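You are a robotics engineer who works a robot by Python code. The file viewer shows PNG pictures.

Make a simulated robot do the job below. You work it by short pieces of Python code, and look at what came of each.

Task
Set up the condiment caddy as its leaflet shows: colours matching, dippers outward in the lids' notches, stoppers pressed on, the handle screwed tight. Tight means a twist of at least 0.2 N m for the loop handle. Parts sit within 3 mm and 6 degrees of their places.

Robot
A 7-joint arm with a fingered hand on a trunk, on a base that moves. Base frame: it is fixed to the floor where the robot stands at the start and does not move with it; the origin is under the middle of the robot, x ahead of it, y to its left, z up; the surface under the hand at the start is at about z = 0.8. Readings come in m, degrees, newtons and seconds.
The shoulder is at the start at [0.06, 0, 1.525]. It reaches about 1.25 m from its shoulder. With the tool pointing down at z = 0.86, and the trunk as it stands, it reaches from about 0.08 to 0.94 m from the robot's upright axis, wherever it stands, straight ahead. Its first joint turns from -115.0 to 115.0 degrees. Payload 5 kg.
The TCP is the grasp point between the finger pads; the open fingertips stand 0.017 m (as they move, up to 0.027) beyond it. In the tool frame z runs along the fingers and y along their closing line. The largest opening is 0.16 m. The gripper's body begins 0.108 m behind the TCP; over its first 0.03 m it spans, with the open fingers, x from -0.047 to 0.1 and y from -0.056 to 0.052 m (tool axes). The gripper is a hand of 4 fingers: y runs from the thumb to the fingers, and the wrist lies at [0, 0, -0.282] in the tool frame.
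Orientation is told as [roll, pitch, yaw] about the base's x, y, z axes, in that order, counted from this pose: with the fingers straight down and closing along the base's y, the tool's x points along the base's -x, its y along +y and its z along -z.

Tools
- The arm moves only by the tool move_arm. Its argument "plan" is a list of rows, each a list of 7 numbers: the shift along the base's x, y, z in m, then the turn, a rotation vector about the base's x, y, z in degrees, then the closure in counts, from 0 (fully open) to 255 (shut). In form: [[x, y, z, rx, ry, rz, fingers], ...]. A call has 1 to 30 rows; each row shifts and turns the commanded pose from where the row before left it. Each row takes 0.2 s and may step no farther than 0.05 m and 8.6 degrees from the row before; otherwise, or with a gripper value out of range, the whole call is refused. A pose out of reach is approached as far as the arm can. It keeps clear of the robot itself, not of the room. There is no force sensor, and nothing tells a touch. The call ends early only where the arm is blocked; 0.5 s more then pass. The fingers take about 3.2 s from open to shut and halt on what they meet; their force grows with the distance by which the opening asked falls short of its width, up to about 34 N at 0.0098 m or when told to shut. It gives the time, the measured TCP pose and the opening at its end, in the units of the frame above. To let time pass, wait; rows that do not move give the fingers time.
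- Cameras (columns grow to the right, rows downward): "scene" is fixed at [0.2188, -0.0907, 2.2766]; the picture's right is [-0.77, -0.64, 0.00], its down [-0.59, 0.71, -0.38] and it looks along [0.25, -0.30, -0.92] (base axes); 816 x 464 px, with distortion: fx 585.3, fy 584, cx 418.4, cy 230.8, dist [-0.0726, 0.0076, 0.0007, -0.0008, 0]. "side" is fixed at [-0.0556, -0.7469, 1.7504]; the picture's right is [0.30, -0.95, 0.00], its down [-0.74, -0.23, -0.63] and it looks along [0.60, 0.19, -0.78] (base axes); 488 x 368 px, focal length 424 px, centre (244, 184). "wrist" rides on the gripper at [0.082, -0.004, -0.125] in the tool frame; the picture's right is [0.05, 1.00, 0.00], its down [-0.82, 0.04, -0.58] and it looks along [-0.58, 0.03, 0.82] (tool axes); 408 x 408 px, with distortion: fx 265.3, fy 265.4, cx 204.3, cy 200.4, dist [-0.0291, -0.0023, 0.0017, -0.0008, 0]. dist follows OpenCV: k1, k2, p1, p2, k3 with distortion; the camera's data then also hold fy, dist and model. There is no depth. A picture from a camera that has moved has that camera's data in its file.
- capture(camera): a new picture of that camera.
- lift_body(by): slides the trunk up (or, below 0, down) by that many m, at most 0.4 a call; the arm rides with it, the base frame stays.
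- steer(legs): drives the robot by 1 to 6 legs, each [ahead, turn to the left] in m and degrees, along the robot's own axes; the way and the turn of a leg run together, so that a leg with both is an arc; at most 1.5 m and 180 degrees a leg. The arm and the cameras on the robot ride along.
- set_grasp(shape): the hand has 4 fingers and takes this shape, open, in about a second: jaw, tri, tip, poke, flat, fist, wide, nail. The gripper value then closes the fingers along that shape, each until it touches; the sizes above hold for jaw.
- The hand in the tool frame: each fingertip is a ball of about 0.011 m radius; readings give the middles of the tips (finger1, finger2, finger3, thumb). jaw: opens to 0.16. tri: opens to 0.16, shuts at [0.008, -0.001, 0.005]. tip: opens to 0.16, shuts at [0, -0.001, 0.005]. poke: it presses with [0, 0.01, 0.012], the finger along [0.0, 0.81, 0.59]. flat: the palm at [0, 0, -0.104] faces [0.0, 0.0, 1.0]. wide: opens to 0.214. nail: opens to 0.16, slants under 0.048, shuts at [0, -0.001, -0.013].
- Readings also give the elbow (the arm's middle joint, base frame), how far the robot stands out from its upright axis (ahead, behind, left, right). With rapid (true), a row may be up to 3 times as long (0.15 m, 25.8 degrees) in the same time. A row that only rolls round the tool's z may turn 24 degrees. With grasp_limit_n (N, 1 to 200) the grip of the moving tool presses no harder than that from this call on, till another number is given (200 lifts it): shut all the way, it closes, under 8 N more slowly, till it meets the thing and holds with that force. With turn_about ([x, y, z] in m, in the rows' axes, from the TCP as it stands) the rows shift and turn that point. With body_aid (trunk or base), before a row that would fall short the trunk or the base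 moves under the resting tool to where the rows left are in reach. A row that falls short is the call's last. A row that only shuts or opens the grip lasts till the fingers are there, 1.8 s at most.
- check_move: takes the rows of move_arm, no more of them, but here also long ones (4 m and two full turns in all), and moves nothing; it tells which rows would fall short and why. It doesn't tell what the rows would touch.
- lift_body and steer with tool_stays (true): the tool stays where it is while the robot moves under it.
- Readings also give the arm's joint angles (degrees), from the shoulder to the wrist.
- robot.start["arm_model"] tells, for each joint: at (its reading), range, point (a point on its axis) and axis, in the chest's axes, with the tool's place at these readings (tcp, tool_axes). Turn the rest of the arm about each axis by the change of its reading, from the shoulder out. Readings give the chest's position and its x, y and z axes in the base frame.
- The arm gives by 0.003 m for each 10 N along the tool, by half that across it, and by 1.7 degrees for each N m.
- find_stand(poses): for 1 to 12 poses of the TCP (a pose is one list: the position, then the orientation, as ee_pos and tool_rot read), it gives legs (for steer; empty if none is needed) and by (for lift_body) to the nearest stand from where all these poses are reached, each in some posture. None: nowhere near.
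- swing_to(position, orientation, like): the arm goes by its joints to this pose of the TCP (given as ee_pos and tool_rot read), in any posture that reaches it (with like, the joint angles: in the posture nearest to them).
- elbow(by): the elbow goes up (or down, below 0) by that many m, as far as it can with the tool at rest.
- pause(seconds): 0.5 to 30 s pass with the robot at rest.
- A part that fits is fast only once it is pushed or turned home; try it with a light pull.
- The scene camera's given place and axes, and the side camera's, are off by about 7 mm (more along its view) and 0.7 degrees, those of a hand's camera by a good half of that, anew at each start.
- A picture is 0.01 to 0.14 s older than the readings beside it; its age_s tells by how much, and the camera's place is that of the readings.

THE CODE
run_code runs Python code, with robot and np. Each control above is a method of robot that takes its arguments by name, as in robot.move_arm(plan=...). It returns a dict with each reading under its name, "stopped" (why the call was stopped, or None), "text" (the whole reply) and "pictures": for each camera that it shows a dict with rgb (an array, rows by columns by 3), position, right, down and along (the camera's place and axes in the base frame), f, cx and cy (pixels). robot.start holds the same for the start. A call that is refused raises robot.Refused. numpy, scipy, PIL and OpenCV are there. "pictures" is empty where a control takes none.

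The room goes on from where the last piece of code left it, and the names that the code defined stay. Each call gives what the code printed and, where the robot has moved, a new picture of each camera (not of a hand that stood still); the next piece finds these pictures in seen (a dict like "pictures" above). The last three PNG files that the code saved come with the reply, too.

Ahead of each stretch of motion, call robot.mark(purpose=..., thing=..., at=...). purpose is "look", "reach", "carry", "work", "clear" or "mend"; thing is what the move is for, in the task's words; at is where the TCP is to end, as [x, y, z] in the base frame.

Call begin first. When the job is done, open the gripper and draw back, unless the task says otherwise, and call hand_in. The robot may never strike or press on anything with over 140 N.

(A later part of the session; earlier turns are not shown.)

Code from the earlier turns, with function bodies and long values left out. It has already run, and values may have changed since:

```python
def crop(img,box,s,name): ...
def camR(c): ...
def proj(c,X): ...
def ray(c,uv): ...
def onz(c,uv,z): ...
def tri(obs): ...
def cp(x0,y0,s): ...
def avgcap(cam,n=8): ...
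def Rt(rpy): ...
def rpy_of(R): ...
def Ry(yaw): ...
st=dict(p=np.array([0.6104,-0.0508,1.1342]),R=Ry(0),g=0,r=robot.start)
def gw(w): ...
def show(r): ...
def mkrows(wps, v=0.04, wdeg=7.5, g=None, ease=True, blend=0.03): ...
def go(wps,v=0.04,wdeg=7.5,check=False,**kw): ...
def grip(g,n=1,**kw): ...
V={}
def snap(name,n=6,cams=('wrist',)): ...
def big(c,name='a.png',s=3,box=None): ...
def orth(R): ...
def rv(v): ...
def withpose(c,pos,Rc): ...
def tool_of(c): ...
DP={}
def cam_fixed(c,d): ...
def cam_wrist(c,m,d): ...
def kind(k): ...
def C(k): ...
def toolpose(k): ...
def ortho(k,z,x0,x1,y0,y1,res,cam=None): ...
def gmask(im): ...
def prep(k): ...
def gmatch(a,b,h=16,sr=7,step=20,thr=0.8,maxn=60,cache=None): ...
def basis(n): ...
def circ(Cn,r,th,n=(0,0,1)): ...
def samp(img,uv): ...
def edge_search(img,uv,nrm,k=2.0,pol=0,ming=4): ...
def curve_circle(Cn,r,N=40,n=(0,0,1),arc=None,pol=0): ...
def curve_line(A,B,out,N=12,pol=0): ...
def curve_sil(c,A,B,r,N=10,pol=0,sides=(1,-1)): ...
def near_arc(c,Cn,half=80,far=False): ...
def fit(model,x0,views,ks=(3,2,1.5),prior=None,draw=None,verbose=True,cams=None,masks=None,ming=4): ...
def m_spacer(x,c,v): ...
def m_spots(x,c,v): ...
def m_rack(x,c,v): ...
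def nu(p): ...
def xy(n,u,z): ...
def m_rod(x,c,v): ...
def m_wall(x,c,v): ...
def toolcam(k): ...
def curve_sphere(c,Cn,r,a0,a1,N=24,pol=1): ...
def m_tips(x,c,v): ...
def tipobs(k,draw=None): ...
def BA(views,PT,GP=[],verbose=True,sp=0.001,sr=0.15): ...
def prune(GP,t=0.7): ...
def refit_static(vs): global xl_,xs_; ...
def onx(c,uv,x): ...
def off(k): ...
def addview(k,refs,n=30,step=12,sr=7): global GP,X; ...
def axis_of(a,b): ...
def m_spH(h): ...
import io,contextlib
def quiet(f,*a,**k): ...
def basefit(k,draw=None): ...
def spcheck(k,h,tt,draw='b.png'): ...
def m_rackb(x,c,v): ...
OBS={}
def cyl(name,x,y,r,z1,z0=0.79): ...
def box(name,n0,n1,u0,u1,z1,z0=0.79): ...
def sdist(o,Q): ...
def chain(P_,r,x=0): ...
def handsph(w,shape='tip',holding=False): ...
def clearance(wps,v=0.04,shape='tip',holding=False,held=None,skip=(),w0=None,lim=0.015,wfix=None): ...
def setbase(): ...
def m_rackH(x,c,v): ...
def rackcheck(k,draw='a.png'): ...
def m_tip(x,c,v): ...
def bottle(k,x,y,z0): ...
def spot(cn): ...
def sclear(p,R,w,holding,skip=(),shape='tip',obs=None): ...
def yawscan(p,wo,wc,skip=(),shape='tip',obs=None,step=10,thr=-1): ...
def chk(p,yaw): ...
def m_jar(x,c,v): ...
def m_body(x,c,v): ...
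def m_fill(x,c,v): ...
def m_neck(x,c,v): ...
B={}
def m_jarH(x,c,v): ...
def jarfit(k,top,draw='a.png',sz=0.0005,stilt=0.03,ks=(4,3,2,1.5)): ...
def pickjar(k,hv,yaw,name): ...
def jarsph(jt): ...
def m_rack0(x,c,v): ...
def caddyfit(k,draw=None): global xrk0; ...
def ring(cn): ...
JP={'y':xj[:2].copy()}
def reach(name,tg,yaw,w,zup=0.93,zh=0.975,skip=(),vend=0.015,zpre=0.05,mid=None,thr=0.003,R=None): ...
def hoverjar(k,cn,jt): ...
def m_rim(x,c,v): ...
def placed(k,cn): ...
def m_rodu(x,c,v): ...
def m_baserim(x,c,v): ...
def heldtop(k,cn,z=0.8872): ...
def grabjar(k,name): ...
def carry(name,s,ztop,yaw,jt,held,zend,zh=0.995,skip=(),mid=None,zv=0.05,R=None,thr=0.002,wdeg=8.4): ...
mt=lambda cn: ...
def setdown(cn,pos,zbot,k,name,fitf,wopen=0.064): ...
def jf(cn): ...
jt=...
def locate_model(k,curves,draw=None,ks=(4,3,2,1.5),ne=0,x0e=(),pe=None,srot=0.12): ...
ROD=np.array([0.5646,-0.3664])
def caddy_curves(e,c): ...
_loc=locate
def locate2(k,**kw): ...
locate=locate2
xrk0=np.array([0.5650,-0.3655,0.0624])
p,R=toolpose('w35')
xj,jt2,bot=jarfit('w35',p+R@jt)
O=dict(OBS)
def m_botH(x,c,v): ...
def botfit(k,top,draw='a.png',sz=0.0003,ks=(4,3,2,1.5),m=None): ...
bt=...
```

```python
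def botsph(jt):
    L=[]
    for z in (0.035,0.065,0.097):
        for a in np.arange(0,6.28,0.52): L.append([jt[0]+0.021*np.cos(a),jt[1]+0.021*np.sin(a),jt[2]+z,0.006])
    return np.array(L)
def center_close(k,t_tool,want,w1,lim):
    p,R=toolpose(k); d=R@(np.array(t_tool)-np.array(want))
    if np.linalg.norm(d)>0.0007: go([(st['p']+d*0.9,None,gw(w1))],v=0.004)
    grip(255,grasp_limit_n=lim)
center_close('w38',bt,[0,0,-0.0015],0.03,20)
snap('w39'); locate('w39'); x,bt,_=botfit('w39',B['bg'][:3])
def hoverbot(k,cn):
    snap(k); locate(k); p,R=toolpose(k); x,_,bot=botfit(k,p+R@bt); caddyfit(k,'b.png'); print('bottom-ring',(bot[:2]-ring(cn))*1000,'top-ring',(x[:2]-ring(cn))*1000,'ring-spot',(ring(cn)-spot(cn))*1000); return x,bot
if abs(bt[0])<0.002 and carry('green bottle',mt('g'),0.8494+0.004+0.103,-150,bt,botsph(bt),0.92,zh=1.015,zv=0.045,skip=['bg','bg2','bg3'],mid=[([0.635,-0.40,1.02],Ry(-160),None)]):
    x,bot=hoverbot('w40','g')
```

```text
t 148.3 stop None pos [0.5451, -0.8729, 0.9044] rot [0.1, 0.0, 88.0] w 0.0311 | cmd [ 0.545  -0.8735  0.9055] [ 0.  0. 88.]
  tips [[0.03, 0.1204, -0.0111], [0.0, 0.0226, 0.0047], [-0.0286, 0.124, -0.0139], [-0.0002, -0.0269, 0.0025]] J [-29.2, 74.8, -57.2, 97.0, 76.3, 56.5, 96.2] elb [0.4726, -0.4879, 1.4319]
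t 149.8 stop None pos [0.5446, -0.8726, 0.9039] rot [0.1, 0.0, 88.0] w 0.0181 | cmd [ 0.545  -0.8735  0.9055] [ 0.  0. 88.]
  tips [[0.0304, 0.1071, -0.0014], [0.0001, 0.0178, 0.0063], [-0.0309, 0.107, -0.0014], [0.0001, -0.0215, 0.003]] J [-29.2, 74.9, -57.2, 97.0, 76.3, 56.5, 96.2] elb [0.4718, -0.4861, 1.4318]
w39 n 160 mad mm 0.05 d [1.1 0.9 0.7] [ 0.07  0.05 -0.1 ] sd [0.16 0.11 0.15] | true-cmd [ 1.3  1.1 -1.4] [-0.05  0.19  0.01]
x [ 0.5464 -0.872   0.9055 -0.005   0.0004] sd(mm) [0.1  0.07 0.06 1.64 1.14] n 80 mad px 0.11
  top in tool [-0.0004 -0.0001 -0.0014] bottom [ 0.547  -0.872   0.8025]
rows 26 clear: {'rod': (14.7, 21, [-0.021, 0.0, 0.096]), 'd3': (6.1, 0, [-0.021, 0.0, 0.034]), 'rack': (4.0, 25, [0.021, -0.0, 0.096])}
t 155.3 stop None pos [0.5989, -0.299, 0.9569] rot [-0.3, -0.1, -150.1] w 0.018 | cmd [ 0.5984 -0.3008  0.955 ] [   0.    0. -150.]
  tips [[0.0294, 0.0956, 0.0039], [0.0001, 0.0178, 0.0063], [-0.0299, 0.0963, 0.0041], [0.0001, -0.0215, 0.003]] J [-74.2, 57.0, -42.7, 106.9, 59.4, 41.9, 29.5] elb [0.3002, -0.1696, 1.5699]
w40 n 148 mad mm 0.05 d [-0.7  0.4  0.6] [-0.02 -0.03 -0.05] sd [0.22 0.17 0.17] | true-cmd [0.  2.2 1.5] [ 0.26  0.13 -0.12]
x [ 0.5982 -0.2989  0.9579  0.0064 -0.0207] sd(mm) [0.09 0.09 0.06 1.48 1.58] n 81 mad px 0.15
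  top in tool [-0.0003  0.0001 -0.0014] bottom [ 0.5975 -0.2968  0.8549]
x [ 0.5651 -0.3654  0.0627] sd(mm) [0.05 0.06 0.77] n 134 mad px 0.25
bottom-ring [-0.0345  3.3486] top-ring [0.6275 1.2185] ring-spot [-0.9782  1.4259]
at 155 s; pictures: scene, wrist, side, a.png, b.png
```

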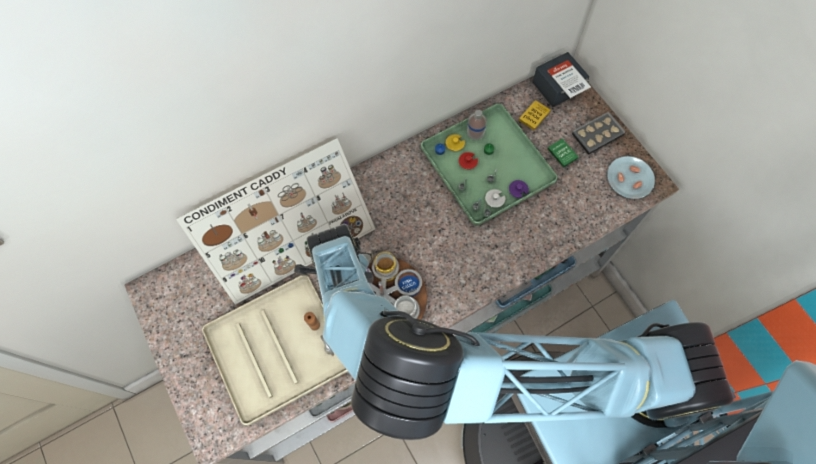

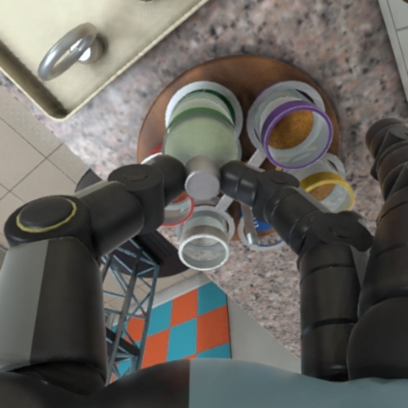

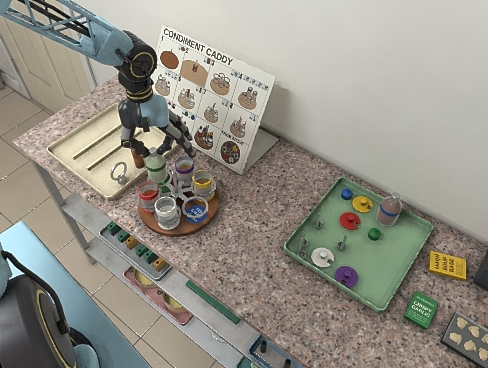

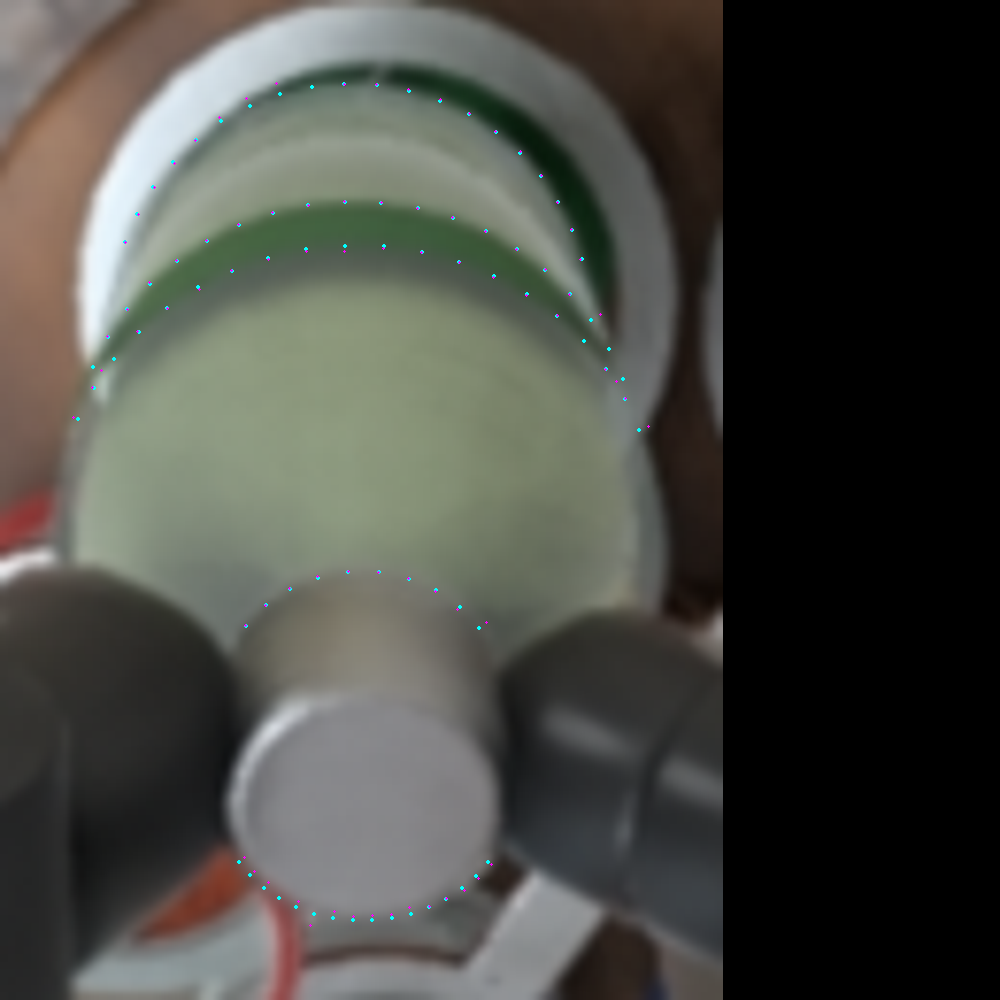

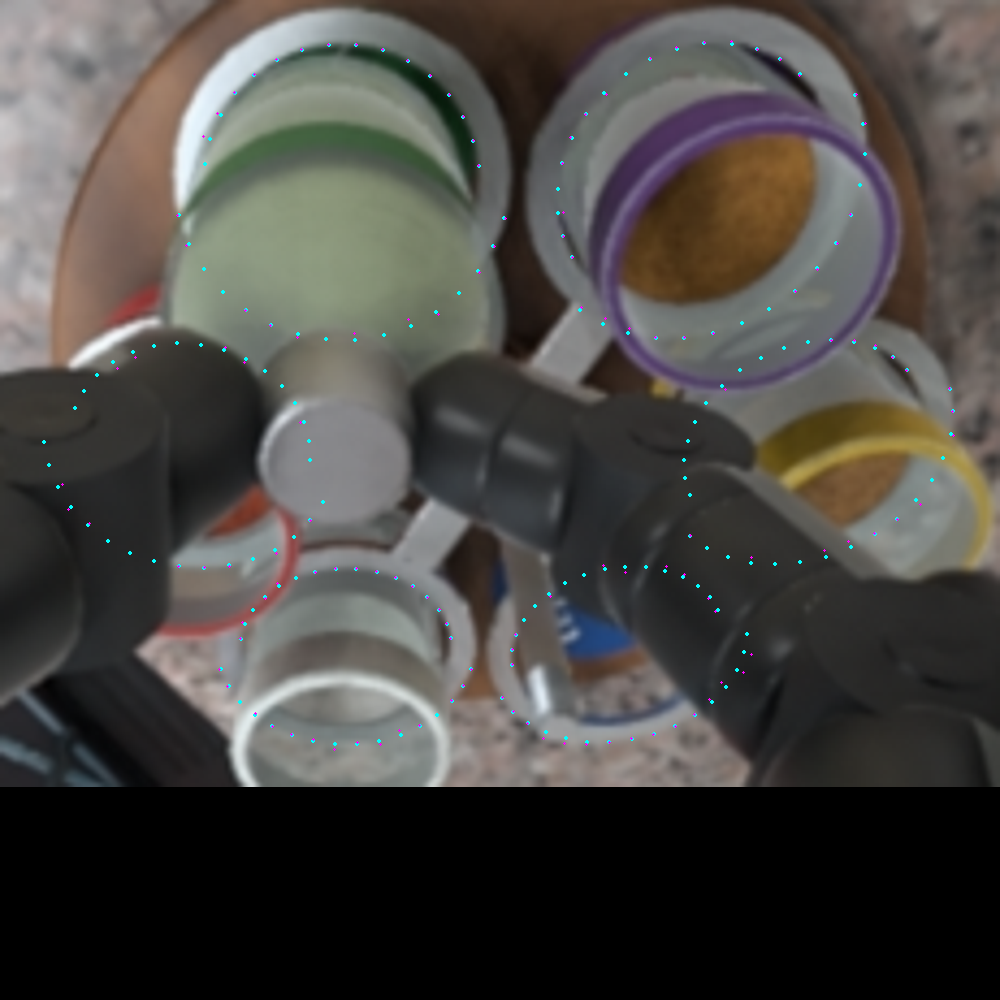

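```python
def m_botU(x,c,v): return m_botH(x,c,v)[:4]
def bf(cn):
    def f(k):
        snap(k); locate(k); caddyfit(k); p,R=toolpose(k); x,_,bot=botfit(k,p+R@bt,m=m_botU); return (bot[:2]+x[:2])/2,bot[2]
    return f
def plumb(x): return rv(np.array([x[4],-x[3],0]))@st['R']
def setdownR(cn,pos,zbot,k,name,fitf,Rn,wopen):
    d=mt(cn)-pos; p0=st['p'].copy(); dz=0.8174-zbot
    go([(p0+np.r_[d,-0.002],Rn,None),(p0+np.r_[d,dz+0.002],None,None)],v=[0.002,0.011],wdeg=0.8)
    pos,zbot=fitf(k); d=mt(cn)-pos; print('rest',d*1000,zbot)
    if np.linalg.norm(d)>0.003 or zbot>0.823: print('CHECK'); return False
    if np.linalg.norm(d)<0.0006: d*=0
    go([(st['p']+np.r_[d*0.9,0.8174-zbot],None,None)],v=0.003)
    robot.mark(purpose='clear',thing=name,at=[float(p0[0]),float(p0[1]),0.985])
    grip(gw(wopen)); return True
def placedB(k,cn):
    snap(k); locate(k); caddyfit(k)
    x=fit(lambda x,c,v:m_botU([*x,0,0],c,v),[*ring(cn),0.9204],[k],ks=(4,3,2,1.5),ming=2,prior=lambda x:[(x[2]-0.9204)/0.0001],draw='a.png'); JP[cn]=x[:2].copy(); print('top-spot',(x[:2]-spot(cn))*1000); bottle('b'+cn,*JP[cn],0.8174)
if setdownR('g',x[:2],bot[2],'w41','green bottle',bf('g'),plumb(x),0.036): placedB('w42','g')
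```

```text
t 157.0 stop None pos [0.5984, -0.3006, 0.9208] rot [1.2, -0.3, -150.1] w 0.018 | cmd [ 0.5983 -0.3028  0.9194] [   1.2   -0.3 -150. ]
  tips [[0.0294, 0.0956, 0.0039], [0.0001, 0.0178, 0.0063], [-0.0299, 0.0963, 0.0041], [0.0001, -0.0215, 0.003]] J [-73.3, 60.0, -40.5, 106.0, 60.7, 38.6, 29.2] elb [0.3134, -0.1654, 1.5461]
w41 n 93 mad mm 0.05 d [-1.2  0.5 -0.2] [-0.04  0.09 -0.06] sd [0.23 0.19 0.22] | true-cmd [0.9 2.2 0.1] [-0.11  0.02 -0.12]
x [ 0.5653 -0.3656  0.0622] sd(mm) [0.06 0.05 0.79] n 139 mad px 0.33
x [ 0.599  -0.3009  0.921   0.0002  0.002 ] sd(mm) [0.12 0.11 0.06 3.14 2.93] n 63 mad px 0.15
  top in tool [-0.0003  0.0002 -0.0015] bottom [ 0.599  -0.3011  0.818 ]
rest [-0.8676  0.0577] 0.8179798769447686
t 157.7 stop None pos [0.5967, -0.3017, 0.919] rot [1.3, -0.3, -149.9] w 0.018 | cmd [ 0.5975 -0.3027  0.9188] [   1.2   -0.3 -150. ]
  tips [[0.0294, 0.0956, 0.0039], [0.0001, 0.0178, 0.0063], [-0.0299, 0.0963, 0.0041], [0.0001, -0.0215, 0.003]] J [-73.3, 59.9, -40.4, 106.3, 60.9, 38.3, 29.0] elb [0.3159, -0.1653, 1.5449]
t 159.4 stop None pos [0.5969, -0.3015, 0.9188] rot [1.3, -0.2, -150.0] w 0.0344 | cmd [ 0.5975 -0.3027  0.9188] [   1.2   -0.3 -150. ]
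  tips [[0.0301, 0.1234, -0.0141], [0.0005, 0.0288, 0.0072], [-0.0303, 0.1237, -0.0137], [-0.0003, -0.0303, 0.005]] J [-73.3, 60.0, -40.3, 106.2, 60.8, 38.3, 29.1] elb [0.3124, -0.1651, 1.5415]
w42 n 131 mad mm 0.05 d [-0.5  0.2 -0.1] [ 0.08  0.03 -0.  ] sd [0.17 0.15 0.18] | true-cmd [0.4 2.4 0.3] [-0.11 -0.1  -0.1 ]
x [ 0.5651 -0.3655  0.0626] sd(mm) [0.06 0.05 0.73] n 143 mad px 0.26
x [ 0.5973 -0.2997  0.9204] sd(mm) [0.06 0.06 0.09] n 58 mad px 0.13
top-spot [-1.1686  1.8316]
at 159 s; pictures: scene, wrist, side, a.png
```

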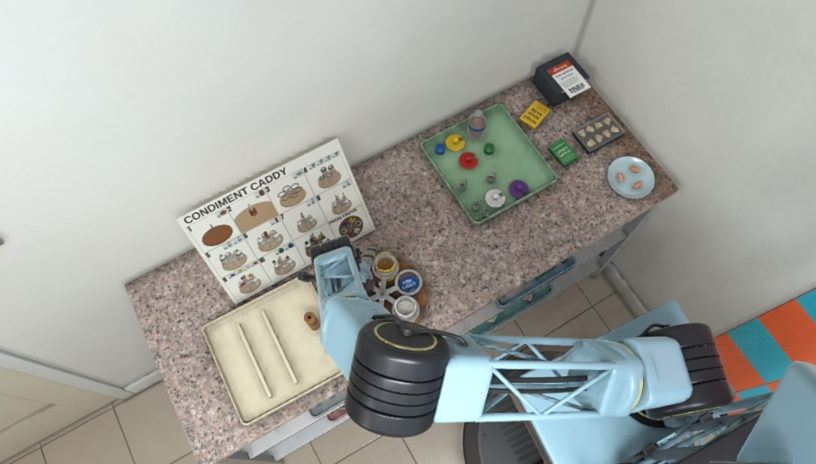

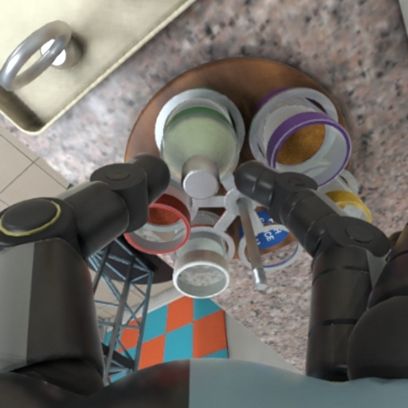

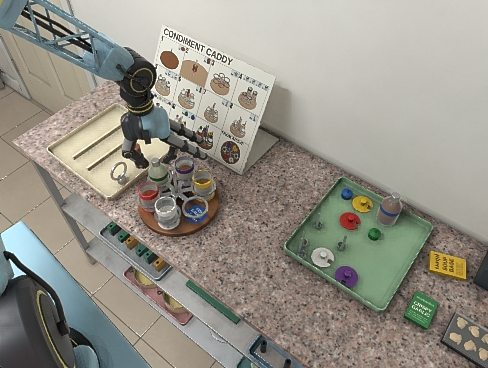

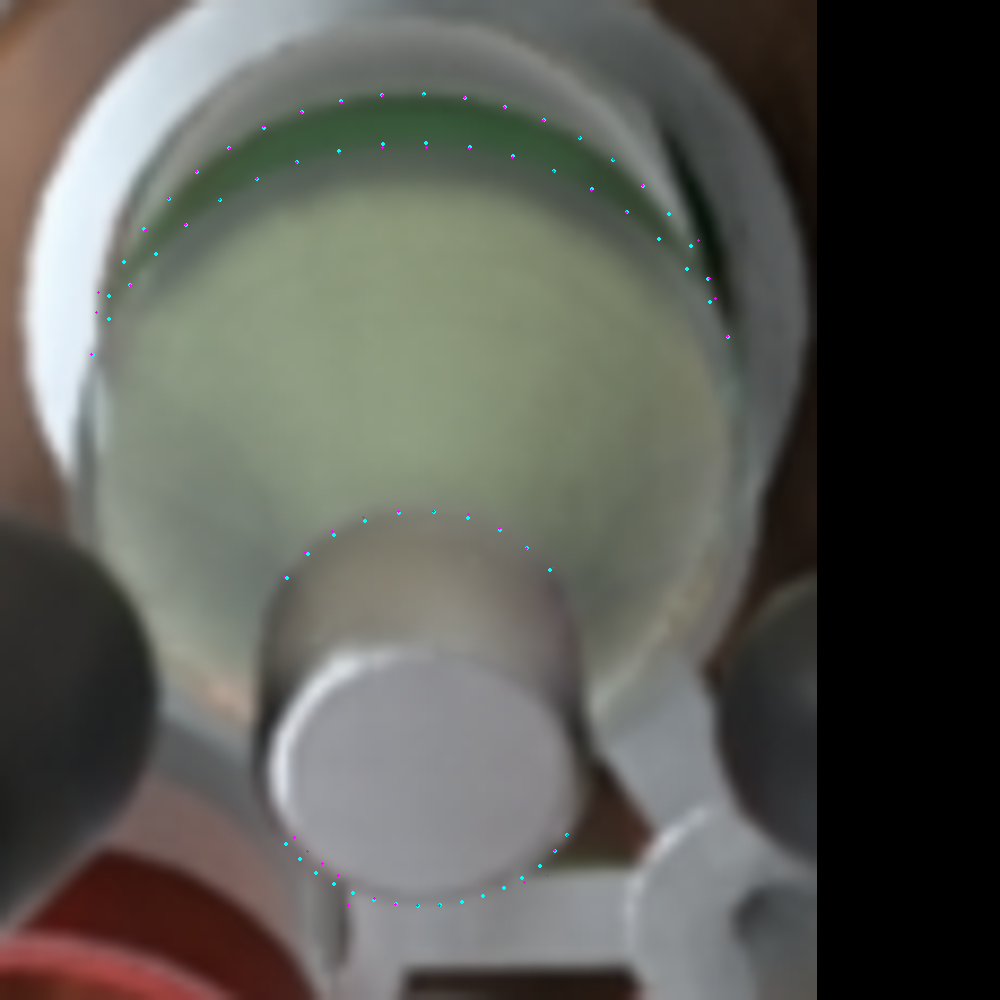

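```python
st['p']=st['p']+[0,0.0008,0]
if reach('blue bottle',np.r_[B['bb'][:2],0.9048],-15,0.04,zup=0.965,zh=0.985,skip=['bb','bb2','bb3','bg3','bg2'],zpre=0.045):
    snap('w43'); locate('w43'); x,bt,_=botfit('w43',np.r_[B['bb'][:2],0.9055])
```

```text
rows 29 clear: {}
t 165.3 stop None pos [0.6772, -0.9219, 0.9057] rot [0.1, 0.1, -15.1] w 0.0376 | cmd [ 0.6768 -0.9228  0.9048] [  0.   0. -15.]
  tips [[0.0306, 0.1252, -0.014], [-0.0003, 0.0307, 0.0064], [-0.0299, 0.1234, -0.0151], [-0.0002, -0.0327, 0.005]] J [-2.4, 67.1, -16.1, 70.2, 21.0, 45.7, -120.5] elb [0.4148, -0.6767, 1.4809]
no matches
x [ 0.6751 -0.9224  0.9055  0.0054 -0.0022] sd(mm) [0.07 0.08 0.06 1.21 1.51] n 82 mad px 0.16
  top in tool [ 0.0003 -0.001  -0.0007] bottom [ 0.6746 -0.9222  0.8025]
at 165 s; pictures: scene, wrist, side, a.png
```

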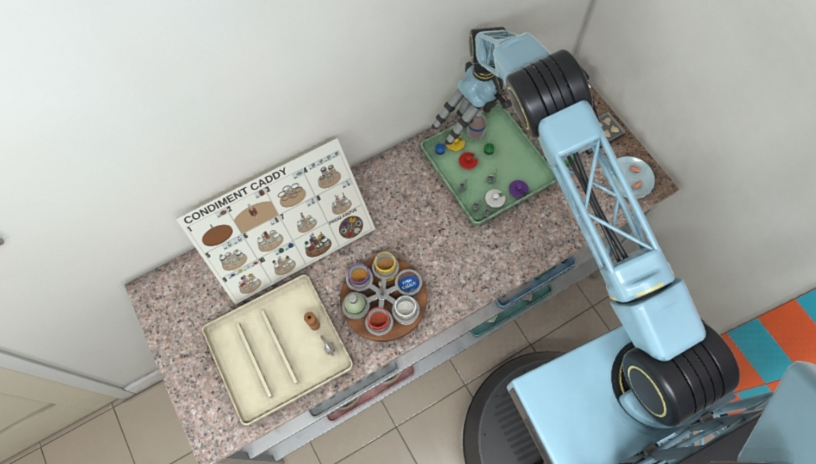

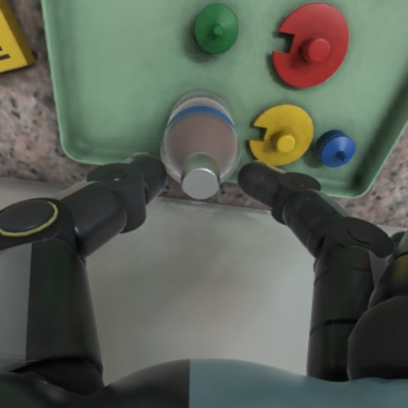

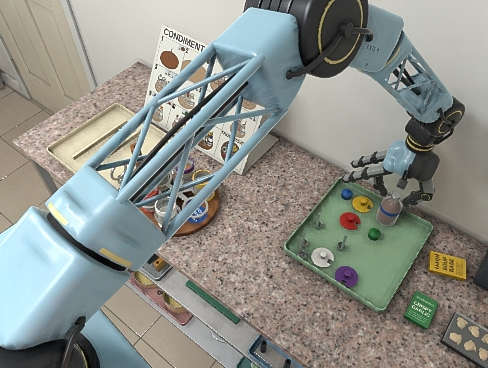

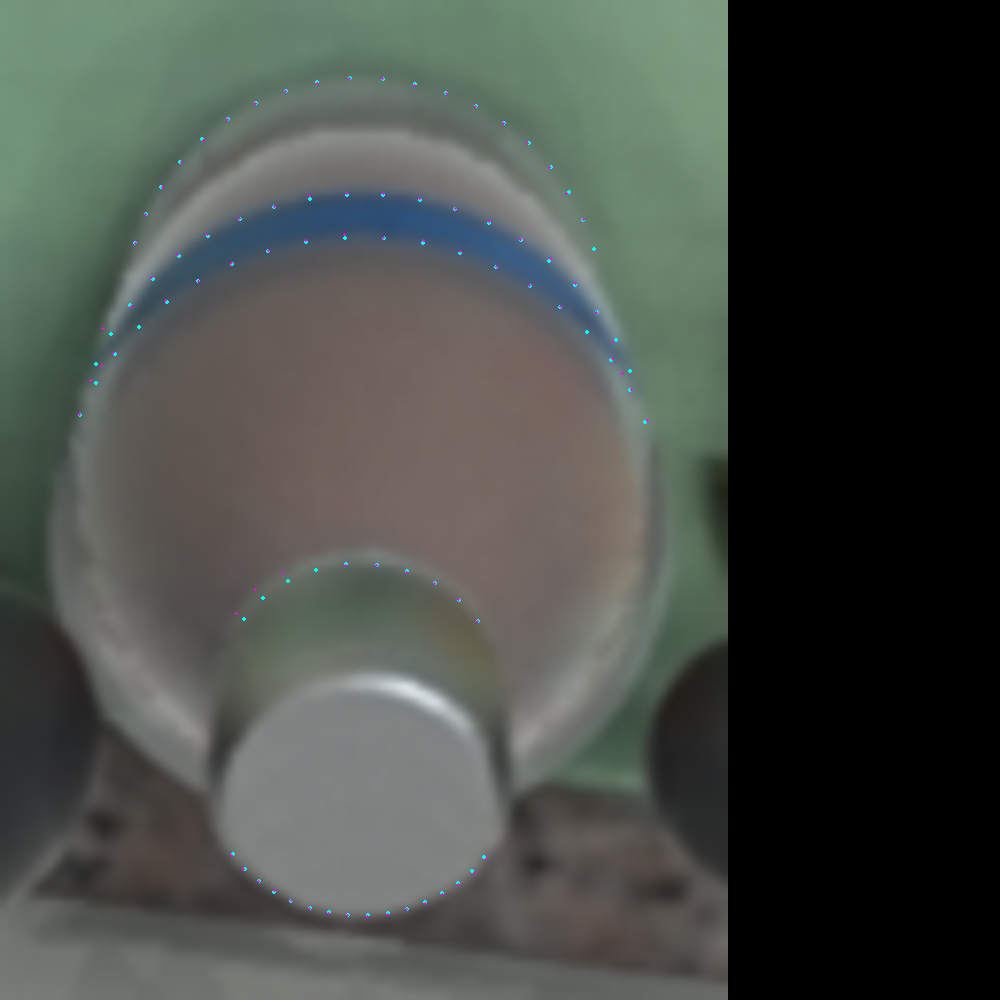

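```python
center_close('w43',bt,[0,0,-0.0012],0.03,20)
snap('w44'); locate('w44'); x,bt,_=botfit('w44',np.r_[x[:2],0.9055])
if abs(bt[0])<0.002 and carry('blue bottle',mt('b'),0.8494+0.004+0.103,20,bt,botsph(bt),0.92,zh=1.015,zv=0.045,skip=['bb','bb2','bb3']):
    x,bot=hoverbot('w45','b')
```

```text
t 165.9 stop None pos [0.6755, -0.9229, 0.9043] rot [0.1, 0.1, -15.1] w 0.0333 | cmd [ 0.6763 -0.9236  0.9044] [  0.   0. -15.]
  tips [[0.0298, 0.1234, -0.0147], [0.0003, 0.0248, 0.0057], [-0.031, 0.1228, -0.0136], [0.0001, -0.0278, 0.0043]] J [-2.3, 67.1, -16.1, 70.2, 21.0, 45.6, -120.7] elb [0.4151, -0.6807, 1.4835]
t 167.2 stop None pos [0.6755, -0.9229, 0.9038] rot [0.1, 0.1, -15.1] w 0.0202 | cmd [ 0.6763 -0.9236  0.9044] [  0.   0. -15.]
  tips [[0.0305, 0.1109, -0.0036], [-0.0003, 0.0172, 0.0047], [-0.0294, 0.112, -0.0057], [-0.0007, -0.0221, 0.0031]] J [-2.3, 67.1, -16.0, 70.2, 21.0, 45.6, -120.7] elb [0.4151, -0.6807, 1.4835]
no matches
x [ 0.6761 -0.9245  0.9055  0.0063 -0.0001] sd(mm) [0.07 0.09 0.06 1.27 1.66] n 83 mad px 0.22
  top in tool [-0.0008 -0.0009 -0.0008] bottom [ 0.6754 -0.9245  0.8025]
rows 19 clear: {'gB': (12.9, 0, [-0.022, -0.0, 0.096]), 'rack': (4.0, 18, [0.02, -0.001, 0.096])}
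t 171.6 stop None pos [0.5288, -0.4295, 0.9562] rot [0.2, 0.1, 19.8] w 0.02 | cmd [ 0.5309 -0.4303  0.9556] [ 0.  0. 20.]
  tips [[0.0304, 0.0939, 0.0041], [-0.0003, 0.0172, 0.0047], [-0.0293, 0.0952, 0.0051], [0.0, -0.0211, 0.0032]] J [-36.0, 42.3, -6.1, 120.6, 13.9, 18.0, -118.2] elb [0.3462, -0.4162, 1.6639]
w45 n 160 mad mm 0.03 d [ 0.5 -0.2  0.1] [-0.06  0.06 -0.05] sd [0.18 0.19 0.29] | true-cmd [-1.1 -0.2  0.7] [ 0.12  0.22 -0.26]
x [ 0.5311 -0.4307  0.9571  0.0218  0.0154] sd(mm) [0.07 0.08 0.06 1.29 1.98] n 78 mad px 0.31
  top in tool [-0.0013 -0.0006 -0.0008] bottom [ 0.5289 -0.4323  0.8541]
x [ 0.5651 -0.3659  0.0601] sd(mm) [0.05 0.05 0.72] n 146 mad px 0.22
bottom-ring [-3.566  -1.2218] top-ring [-1.3257  0.3607] ring-spot [ 1.3807 -0.034 ]
at 172 s; pictures: scene, wrist, side, a.png, b.png
```

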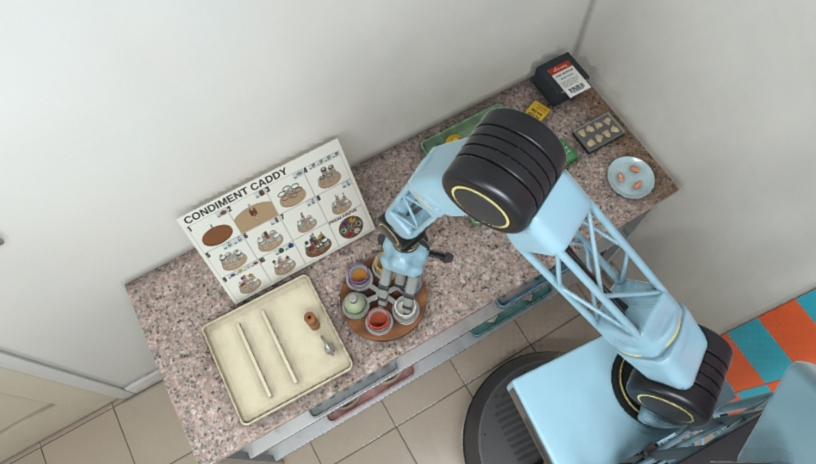

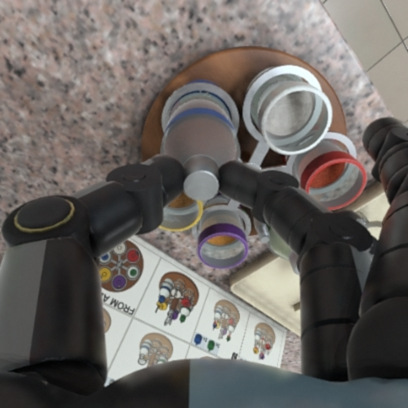

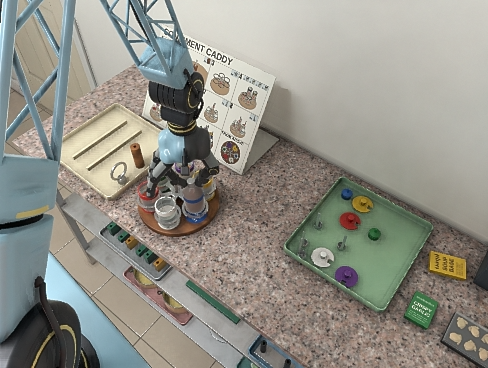

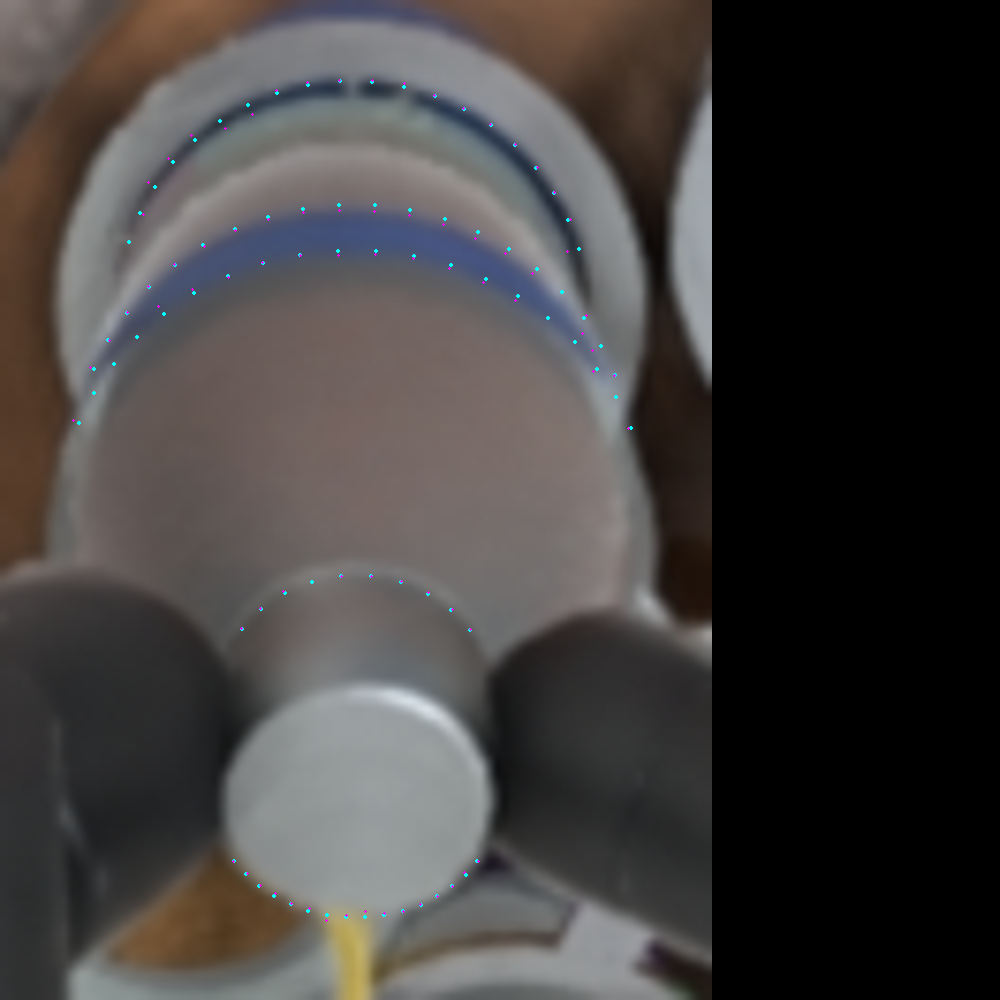

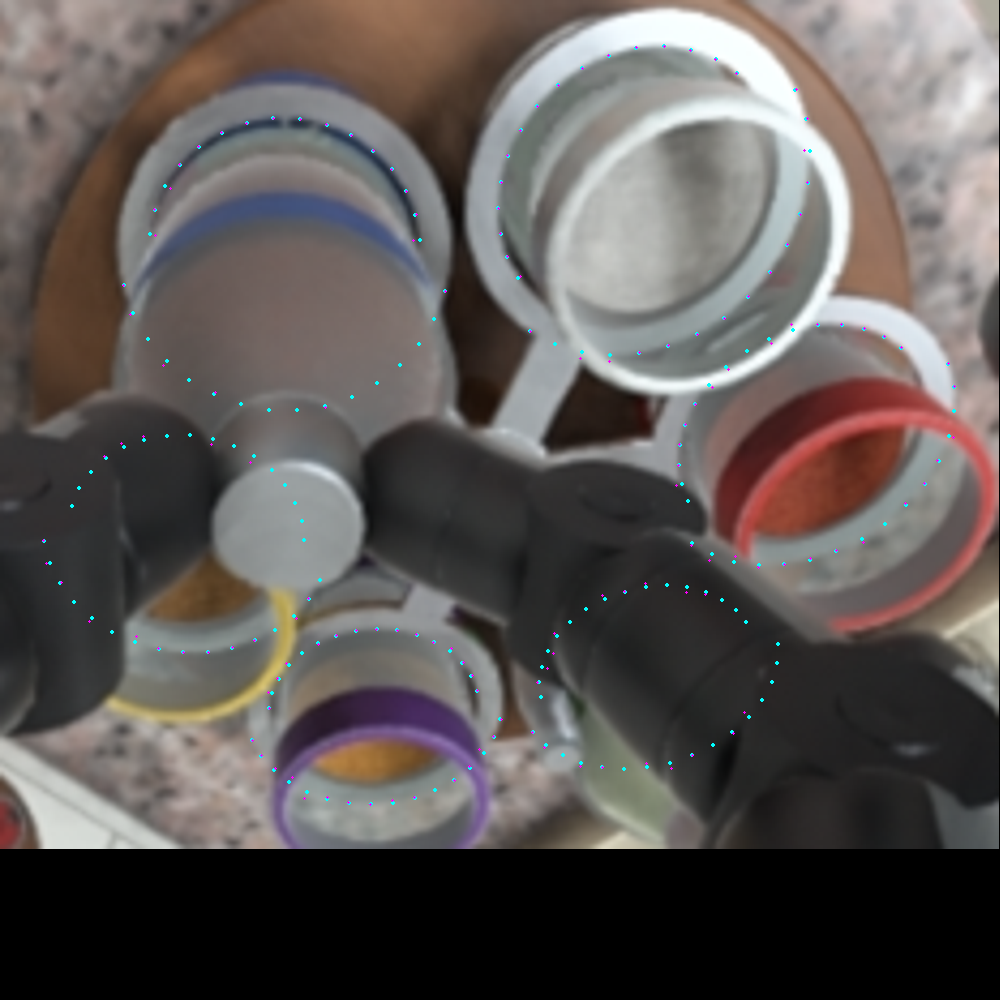

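```python
p,R=toolpose('w45'); x,_,bot=botfit('w45',p+R@bt,m=m_botU); 
x2,_,bot2=botfit('w45',p+R@bt,ks=(1.2,1),draw='b.png')
xa=(x+x2)/2; print(xa)
if np.hypot(*xa[3:])<0.025:
    if setdownR('b',xa[:2],bot[2],'w46','blue bottle',bf('b'),plumb(xa),0.036): placedB('w47','b')
```

```text
x [ 0.5309 -0.4307  0.9571  0.006   0.0217] sd(mm) [0.08 0.09 0.06 2.24 2.71] n 59 mad px 0.11
  top in tool [-0.0011 -0.0005 -0.0008] bottom [ 0.5303 -0.4329  0.8542]
x [ 0.5308 -0.4308  0.9572  0.001   0.0154] sd(mm) [0.06 0.08 0.06 1.16 1.53] n 83 mad px 0.17
  top in tool [-0.0009 -0.0005 -0.0008] bottom [ 0.5307 -0.4324  0.8542]
[ 0.5308 -0.4307  0.9571  0.0035  0.0185]
t 173.2 stop None pos [0.5316, -0.4316, 0.9217] rot [0.9, -0.5, 19.7] w 0.02 | cmd [ 0.5318 -0.4307  0.9208] [ 0.9 -0.6 20. ]
  tips [[0.0304, 0.0939, 0.0041], [-0.0003, 0.0172, 0.0047], [-0.0293, 0.0952, 0.0051], [0.0, -0.0211, 0.0032]] J [-33.8, 46.2, -4.0, 119.6, 15.5, 14.7, -120.4] elb [0.3741, -0.4264, 1.6381]
w46 n 117 mad mm 0.04 d [ 0.1 -0.9 -0.7] [-0.11  0.   -0.02] sd [0.2  0.24 0.38] | true-cmd [-0.4 -0.1 -0.1] [-0.03  0.18 -0.27]
x [ 0.5649 -0.3658  0.0609] sd(mm) [0.05 0.05 0.71] n 139 mad px 0.19
x [ 0.5325 -0.4308  0.9215  0.0078  0.0081] sd(mm) [0.1  0.14 0.06 2.61 3.64] n 60 mad px 0.18
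  top in tool [-0.001  -0.0004 -0.0008] bottom [ 0.5317 -0.4317  0.8185]
rest [-0.3174  0.2122] 0.8185227763215039
t 173.6 stop None pos [0.5318, -0.4309, 0.9207] rot [0.9, -0.5, 19.7] w 0.02 | cmd [ 0.5318 -0.4307  0.9197] [ 0.9 -0.6 20. ]
  tips [[0.0304, 0.0939, 0.0041], [-0.0003, 0.0172, 0.0047], [-0.0293, 0.0952, 0.0051], [0.0, -0.0211, 0.0032]] J [-33.7, 46.3, -3.9, 119.5, 15.5, 14.7, -120.4] elb [0.3751, -0.4266, 1.6378]
t 175.3 stop None pos [0.5317, -0.4321, 0.9206] rot [0.9, -0.5, 19.7] w 0.0368 | cmd [ 0.5318 -0.4307  0.9197] [ 0.9 -0.6 20. ]
  tips [[0.0299, 0.1218, -0.0126], [0.0001, 0.028, 0.0056], [-0.0294, 0.1253, -0.0136], [0.0004, -0.0312, 0.0036]] J [-33.6, 46.3, -3.9, 119.6, 15.4, 14.6, -120.4] elb [0.3751, -0.4266, 1.6378]
w47 n 114 mad mm 0.04 d [ 0.8 -0.6 -0.2] [-0.06 -0.07 -0.06] sd [0.2  0.25 0.39] | true-cmd [-0.3 -0.8  0.1] [-0.07  0.13 -0.25]
x [ 0.5648 -0.366   0.0697] sd(mm) [0.05 0.05 0.74] n 137 mad px 0.26
x [ 0.5324 -0.4335  0.9203] sd(mm) [0.06 0.07 0.09] n 62 mad px 0.26
top-spot [ 1.3235 -2.4136]
at 175 s; pictures: scene, wrist, side, b.png, a.png
```

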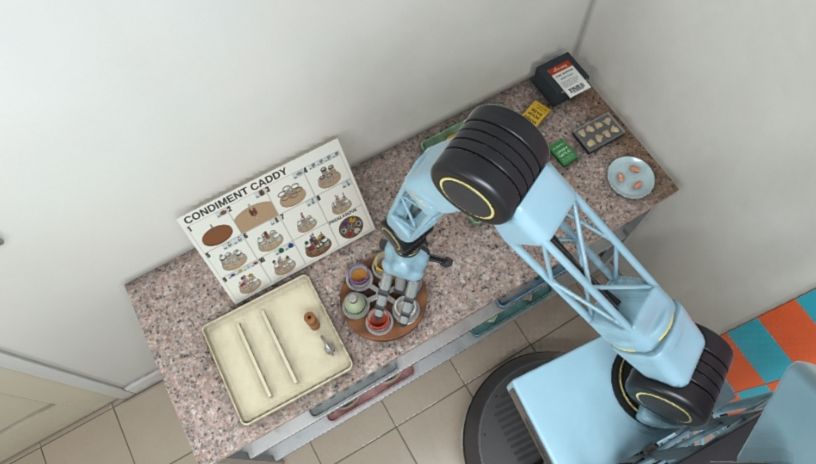

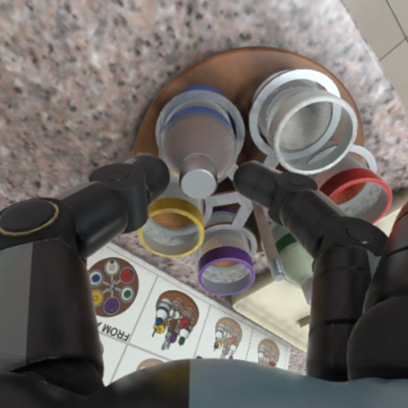

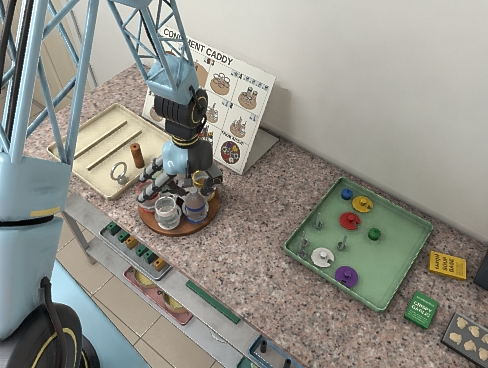

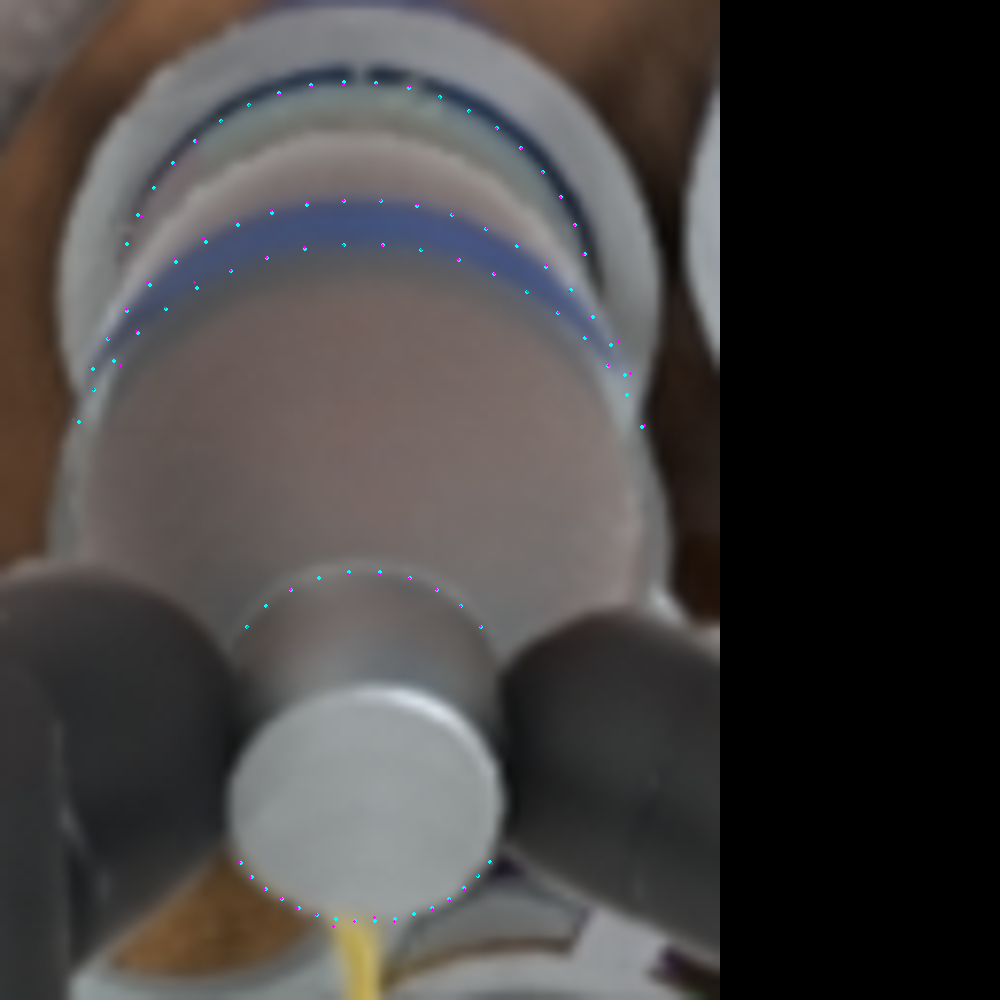

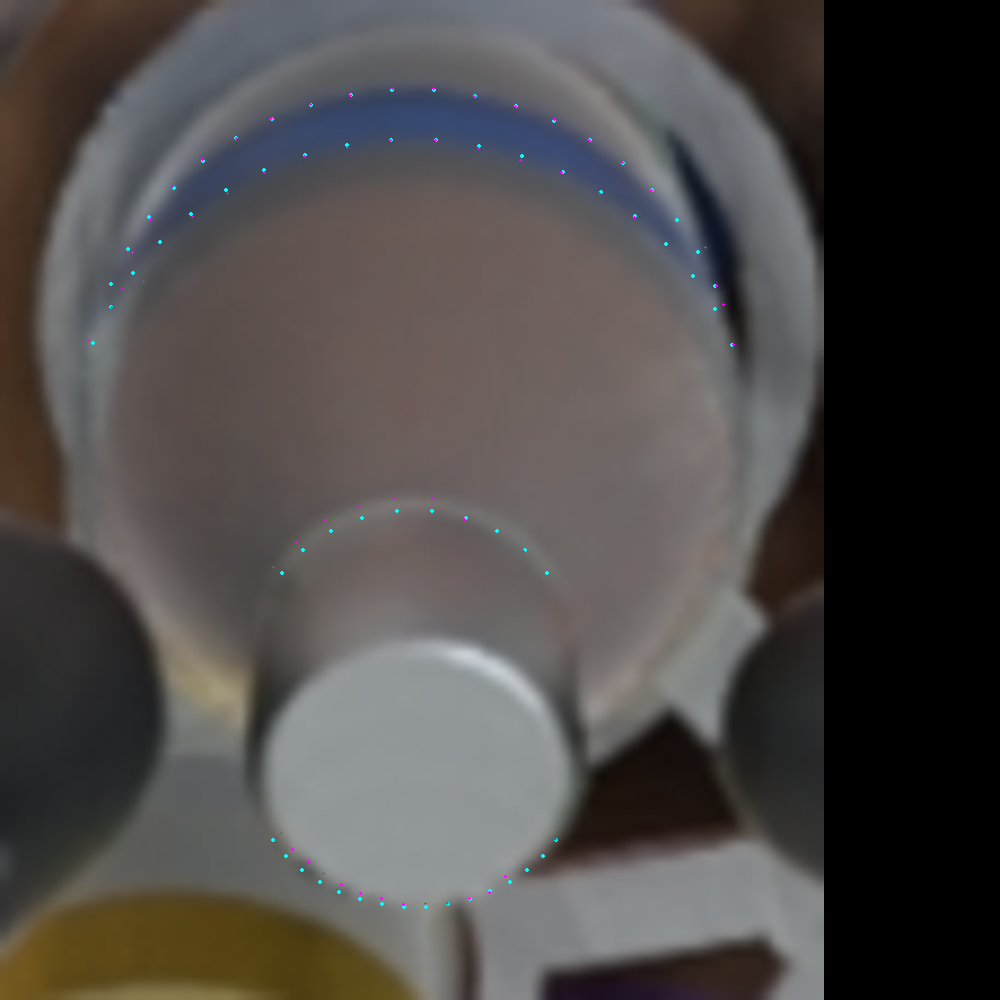

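```python
robot.mark(purpose='mend',thing='blue bottle',at=[0.5305,-0.429,0.92])
p,R=toolpose('w47'); tb=R.T@(np.r_[JP['b'],0.9204]-p); print(tb)
d=R@np.array([tb[0],tb[1],0]); d[2]=0
go([(st['p']+d*0.7,None,gw(0.028))],v=0.003)
grip(255,grasp_limit_n=9)
d=spot('b')+np.array([-0.34,0.94])*0.0005-JP['b']
go([(st['p']+[0,0,0.0012],None,None),(st['p']+np.r_[d,0.0012],None,None)],v=0.0015)
snap('w48'); locate('w48'); caddyfit('w48'); p,R=toolpose('w48'); x,bt,bot=botfit('w48',p+R@np.array([0,0,-0.0008]),m=m_botU); print((x[:2]-spot('b'))*1000,(bot[:2]-spot('b'))*1000)
```

```text
[-0.0002 -0.0022 -0.0007]
t 176.0 stop None pos [0.5317, -0.4328, 0.9205] rot [0.9, -0.5, 19.7] w 0.031 | cmd [ 0.5324 -0.4321  0.9197] [ 0.9 -0.6 20. ]
  tips [[0.0305, 0.1237, -0.014], [-0.0001, 0.0226, 0.0047], [-0.0299, 0.123, -0.0129], [-0.0004, -0.0254, 0.0032]] J [-33.6, 46.4, -3.9, 119.4, 15.4, 14.6, -120.5] elb [0.3753, -0.4288, 1.6381]
t 177.3 stop None pos [0.5317, -0.4329, 0.9205] rot [0.9, -0.5, 19.7] w 0.0216 | cmd [ 0.5324 -0.4321  0.9197] [ 0.9 -0.6 20. ]
  tips [[0.0304, 0.1115, -0.005], [0.0, 0.018, 0.0055], [-0.0309, 0.1103, -0.0039], [-0.0006, -0.0235, 0.0032]] J [-33.6, 46.4, -3.9, 119.4, 15.4, 14.6, -120.5] elb [0.3753, -0.4288, 1.6381]
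t 178.3 stop None pos [0.5312, -0.4299, 0.9218] rot [0.9, -0.5, 19.7] w 0.0207 | cmd [ 0.5309 -0.4292  0.9209] [ 0.9 -0.6 20. ]
  tips [[0.0301, 0.0946, 0.0044], [0.0, 0.018, 0.0055], [-0.0301, 0.1061, -0.0004], [-0.0006, -0.0235, 0.0032]] J [-33.8, 46.2, -3.9, 119.6, 15.4, 14.6, -120.2] elb [0.374, -0.4228, 1.6396]
w48 n 113 mad mm 0.03 d [ 0.5  0.2 -1.4] [ 0.01  0.01 -0.04] sd [0.2  0.25 0.39] | true-cmd [ 0.4 -1.  -0.6] [-0.02  0.15 -0.26]
x [ 0.5649 -0.3659  0.0692] sd(mm) [0.05 0.05 0.75] n 139 mad px 0.24
x [ 0.5304 -0.4315  0.9211 -0.0146  0.0028] sd(mm) [0.11 0.12 0.06 2.55 3.23] n 59 mad px 0.41
  top in tool [ 0.0013 -0.0008 -0.0008] bottom [ 0.5319 -0.4318  0.8181]
[-0.7157 -0.4157] [ 0.7836 -0.7086]
at 178 s; pictures: scene, wrist, side, a.png
```

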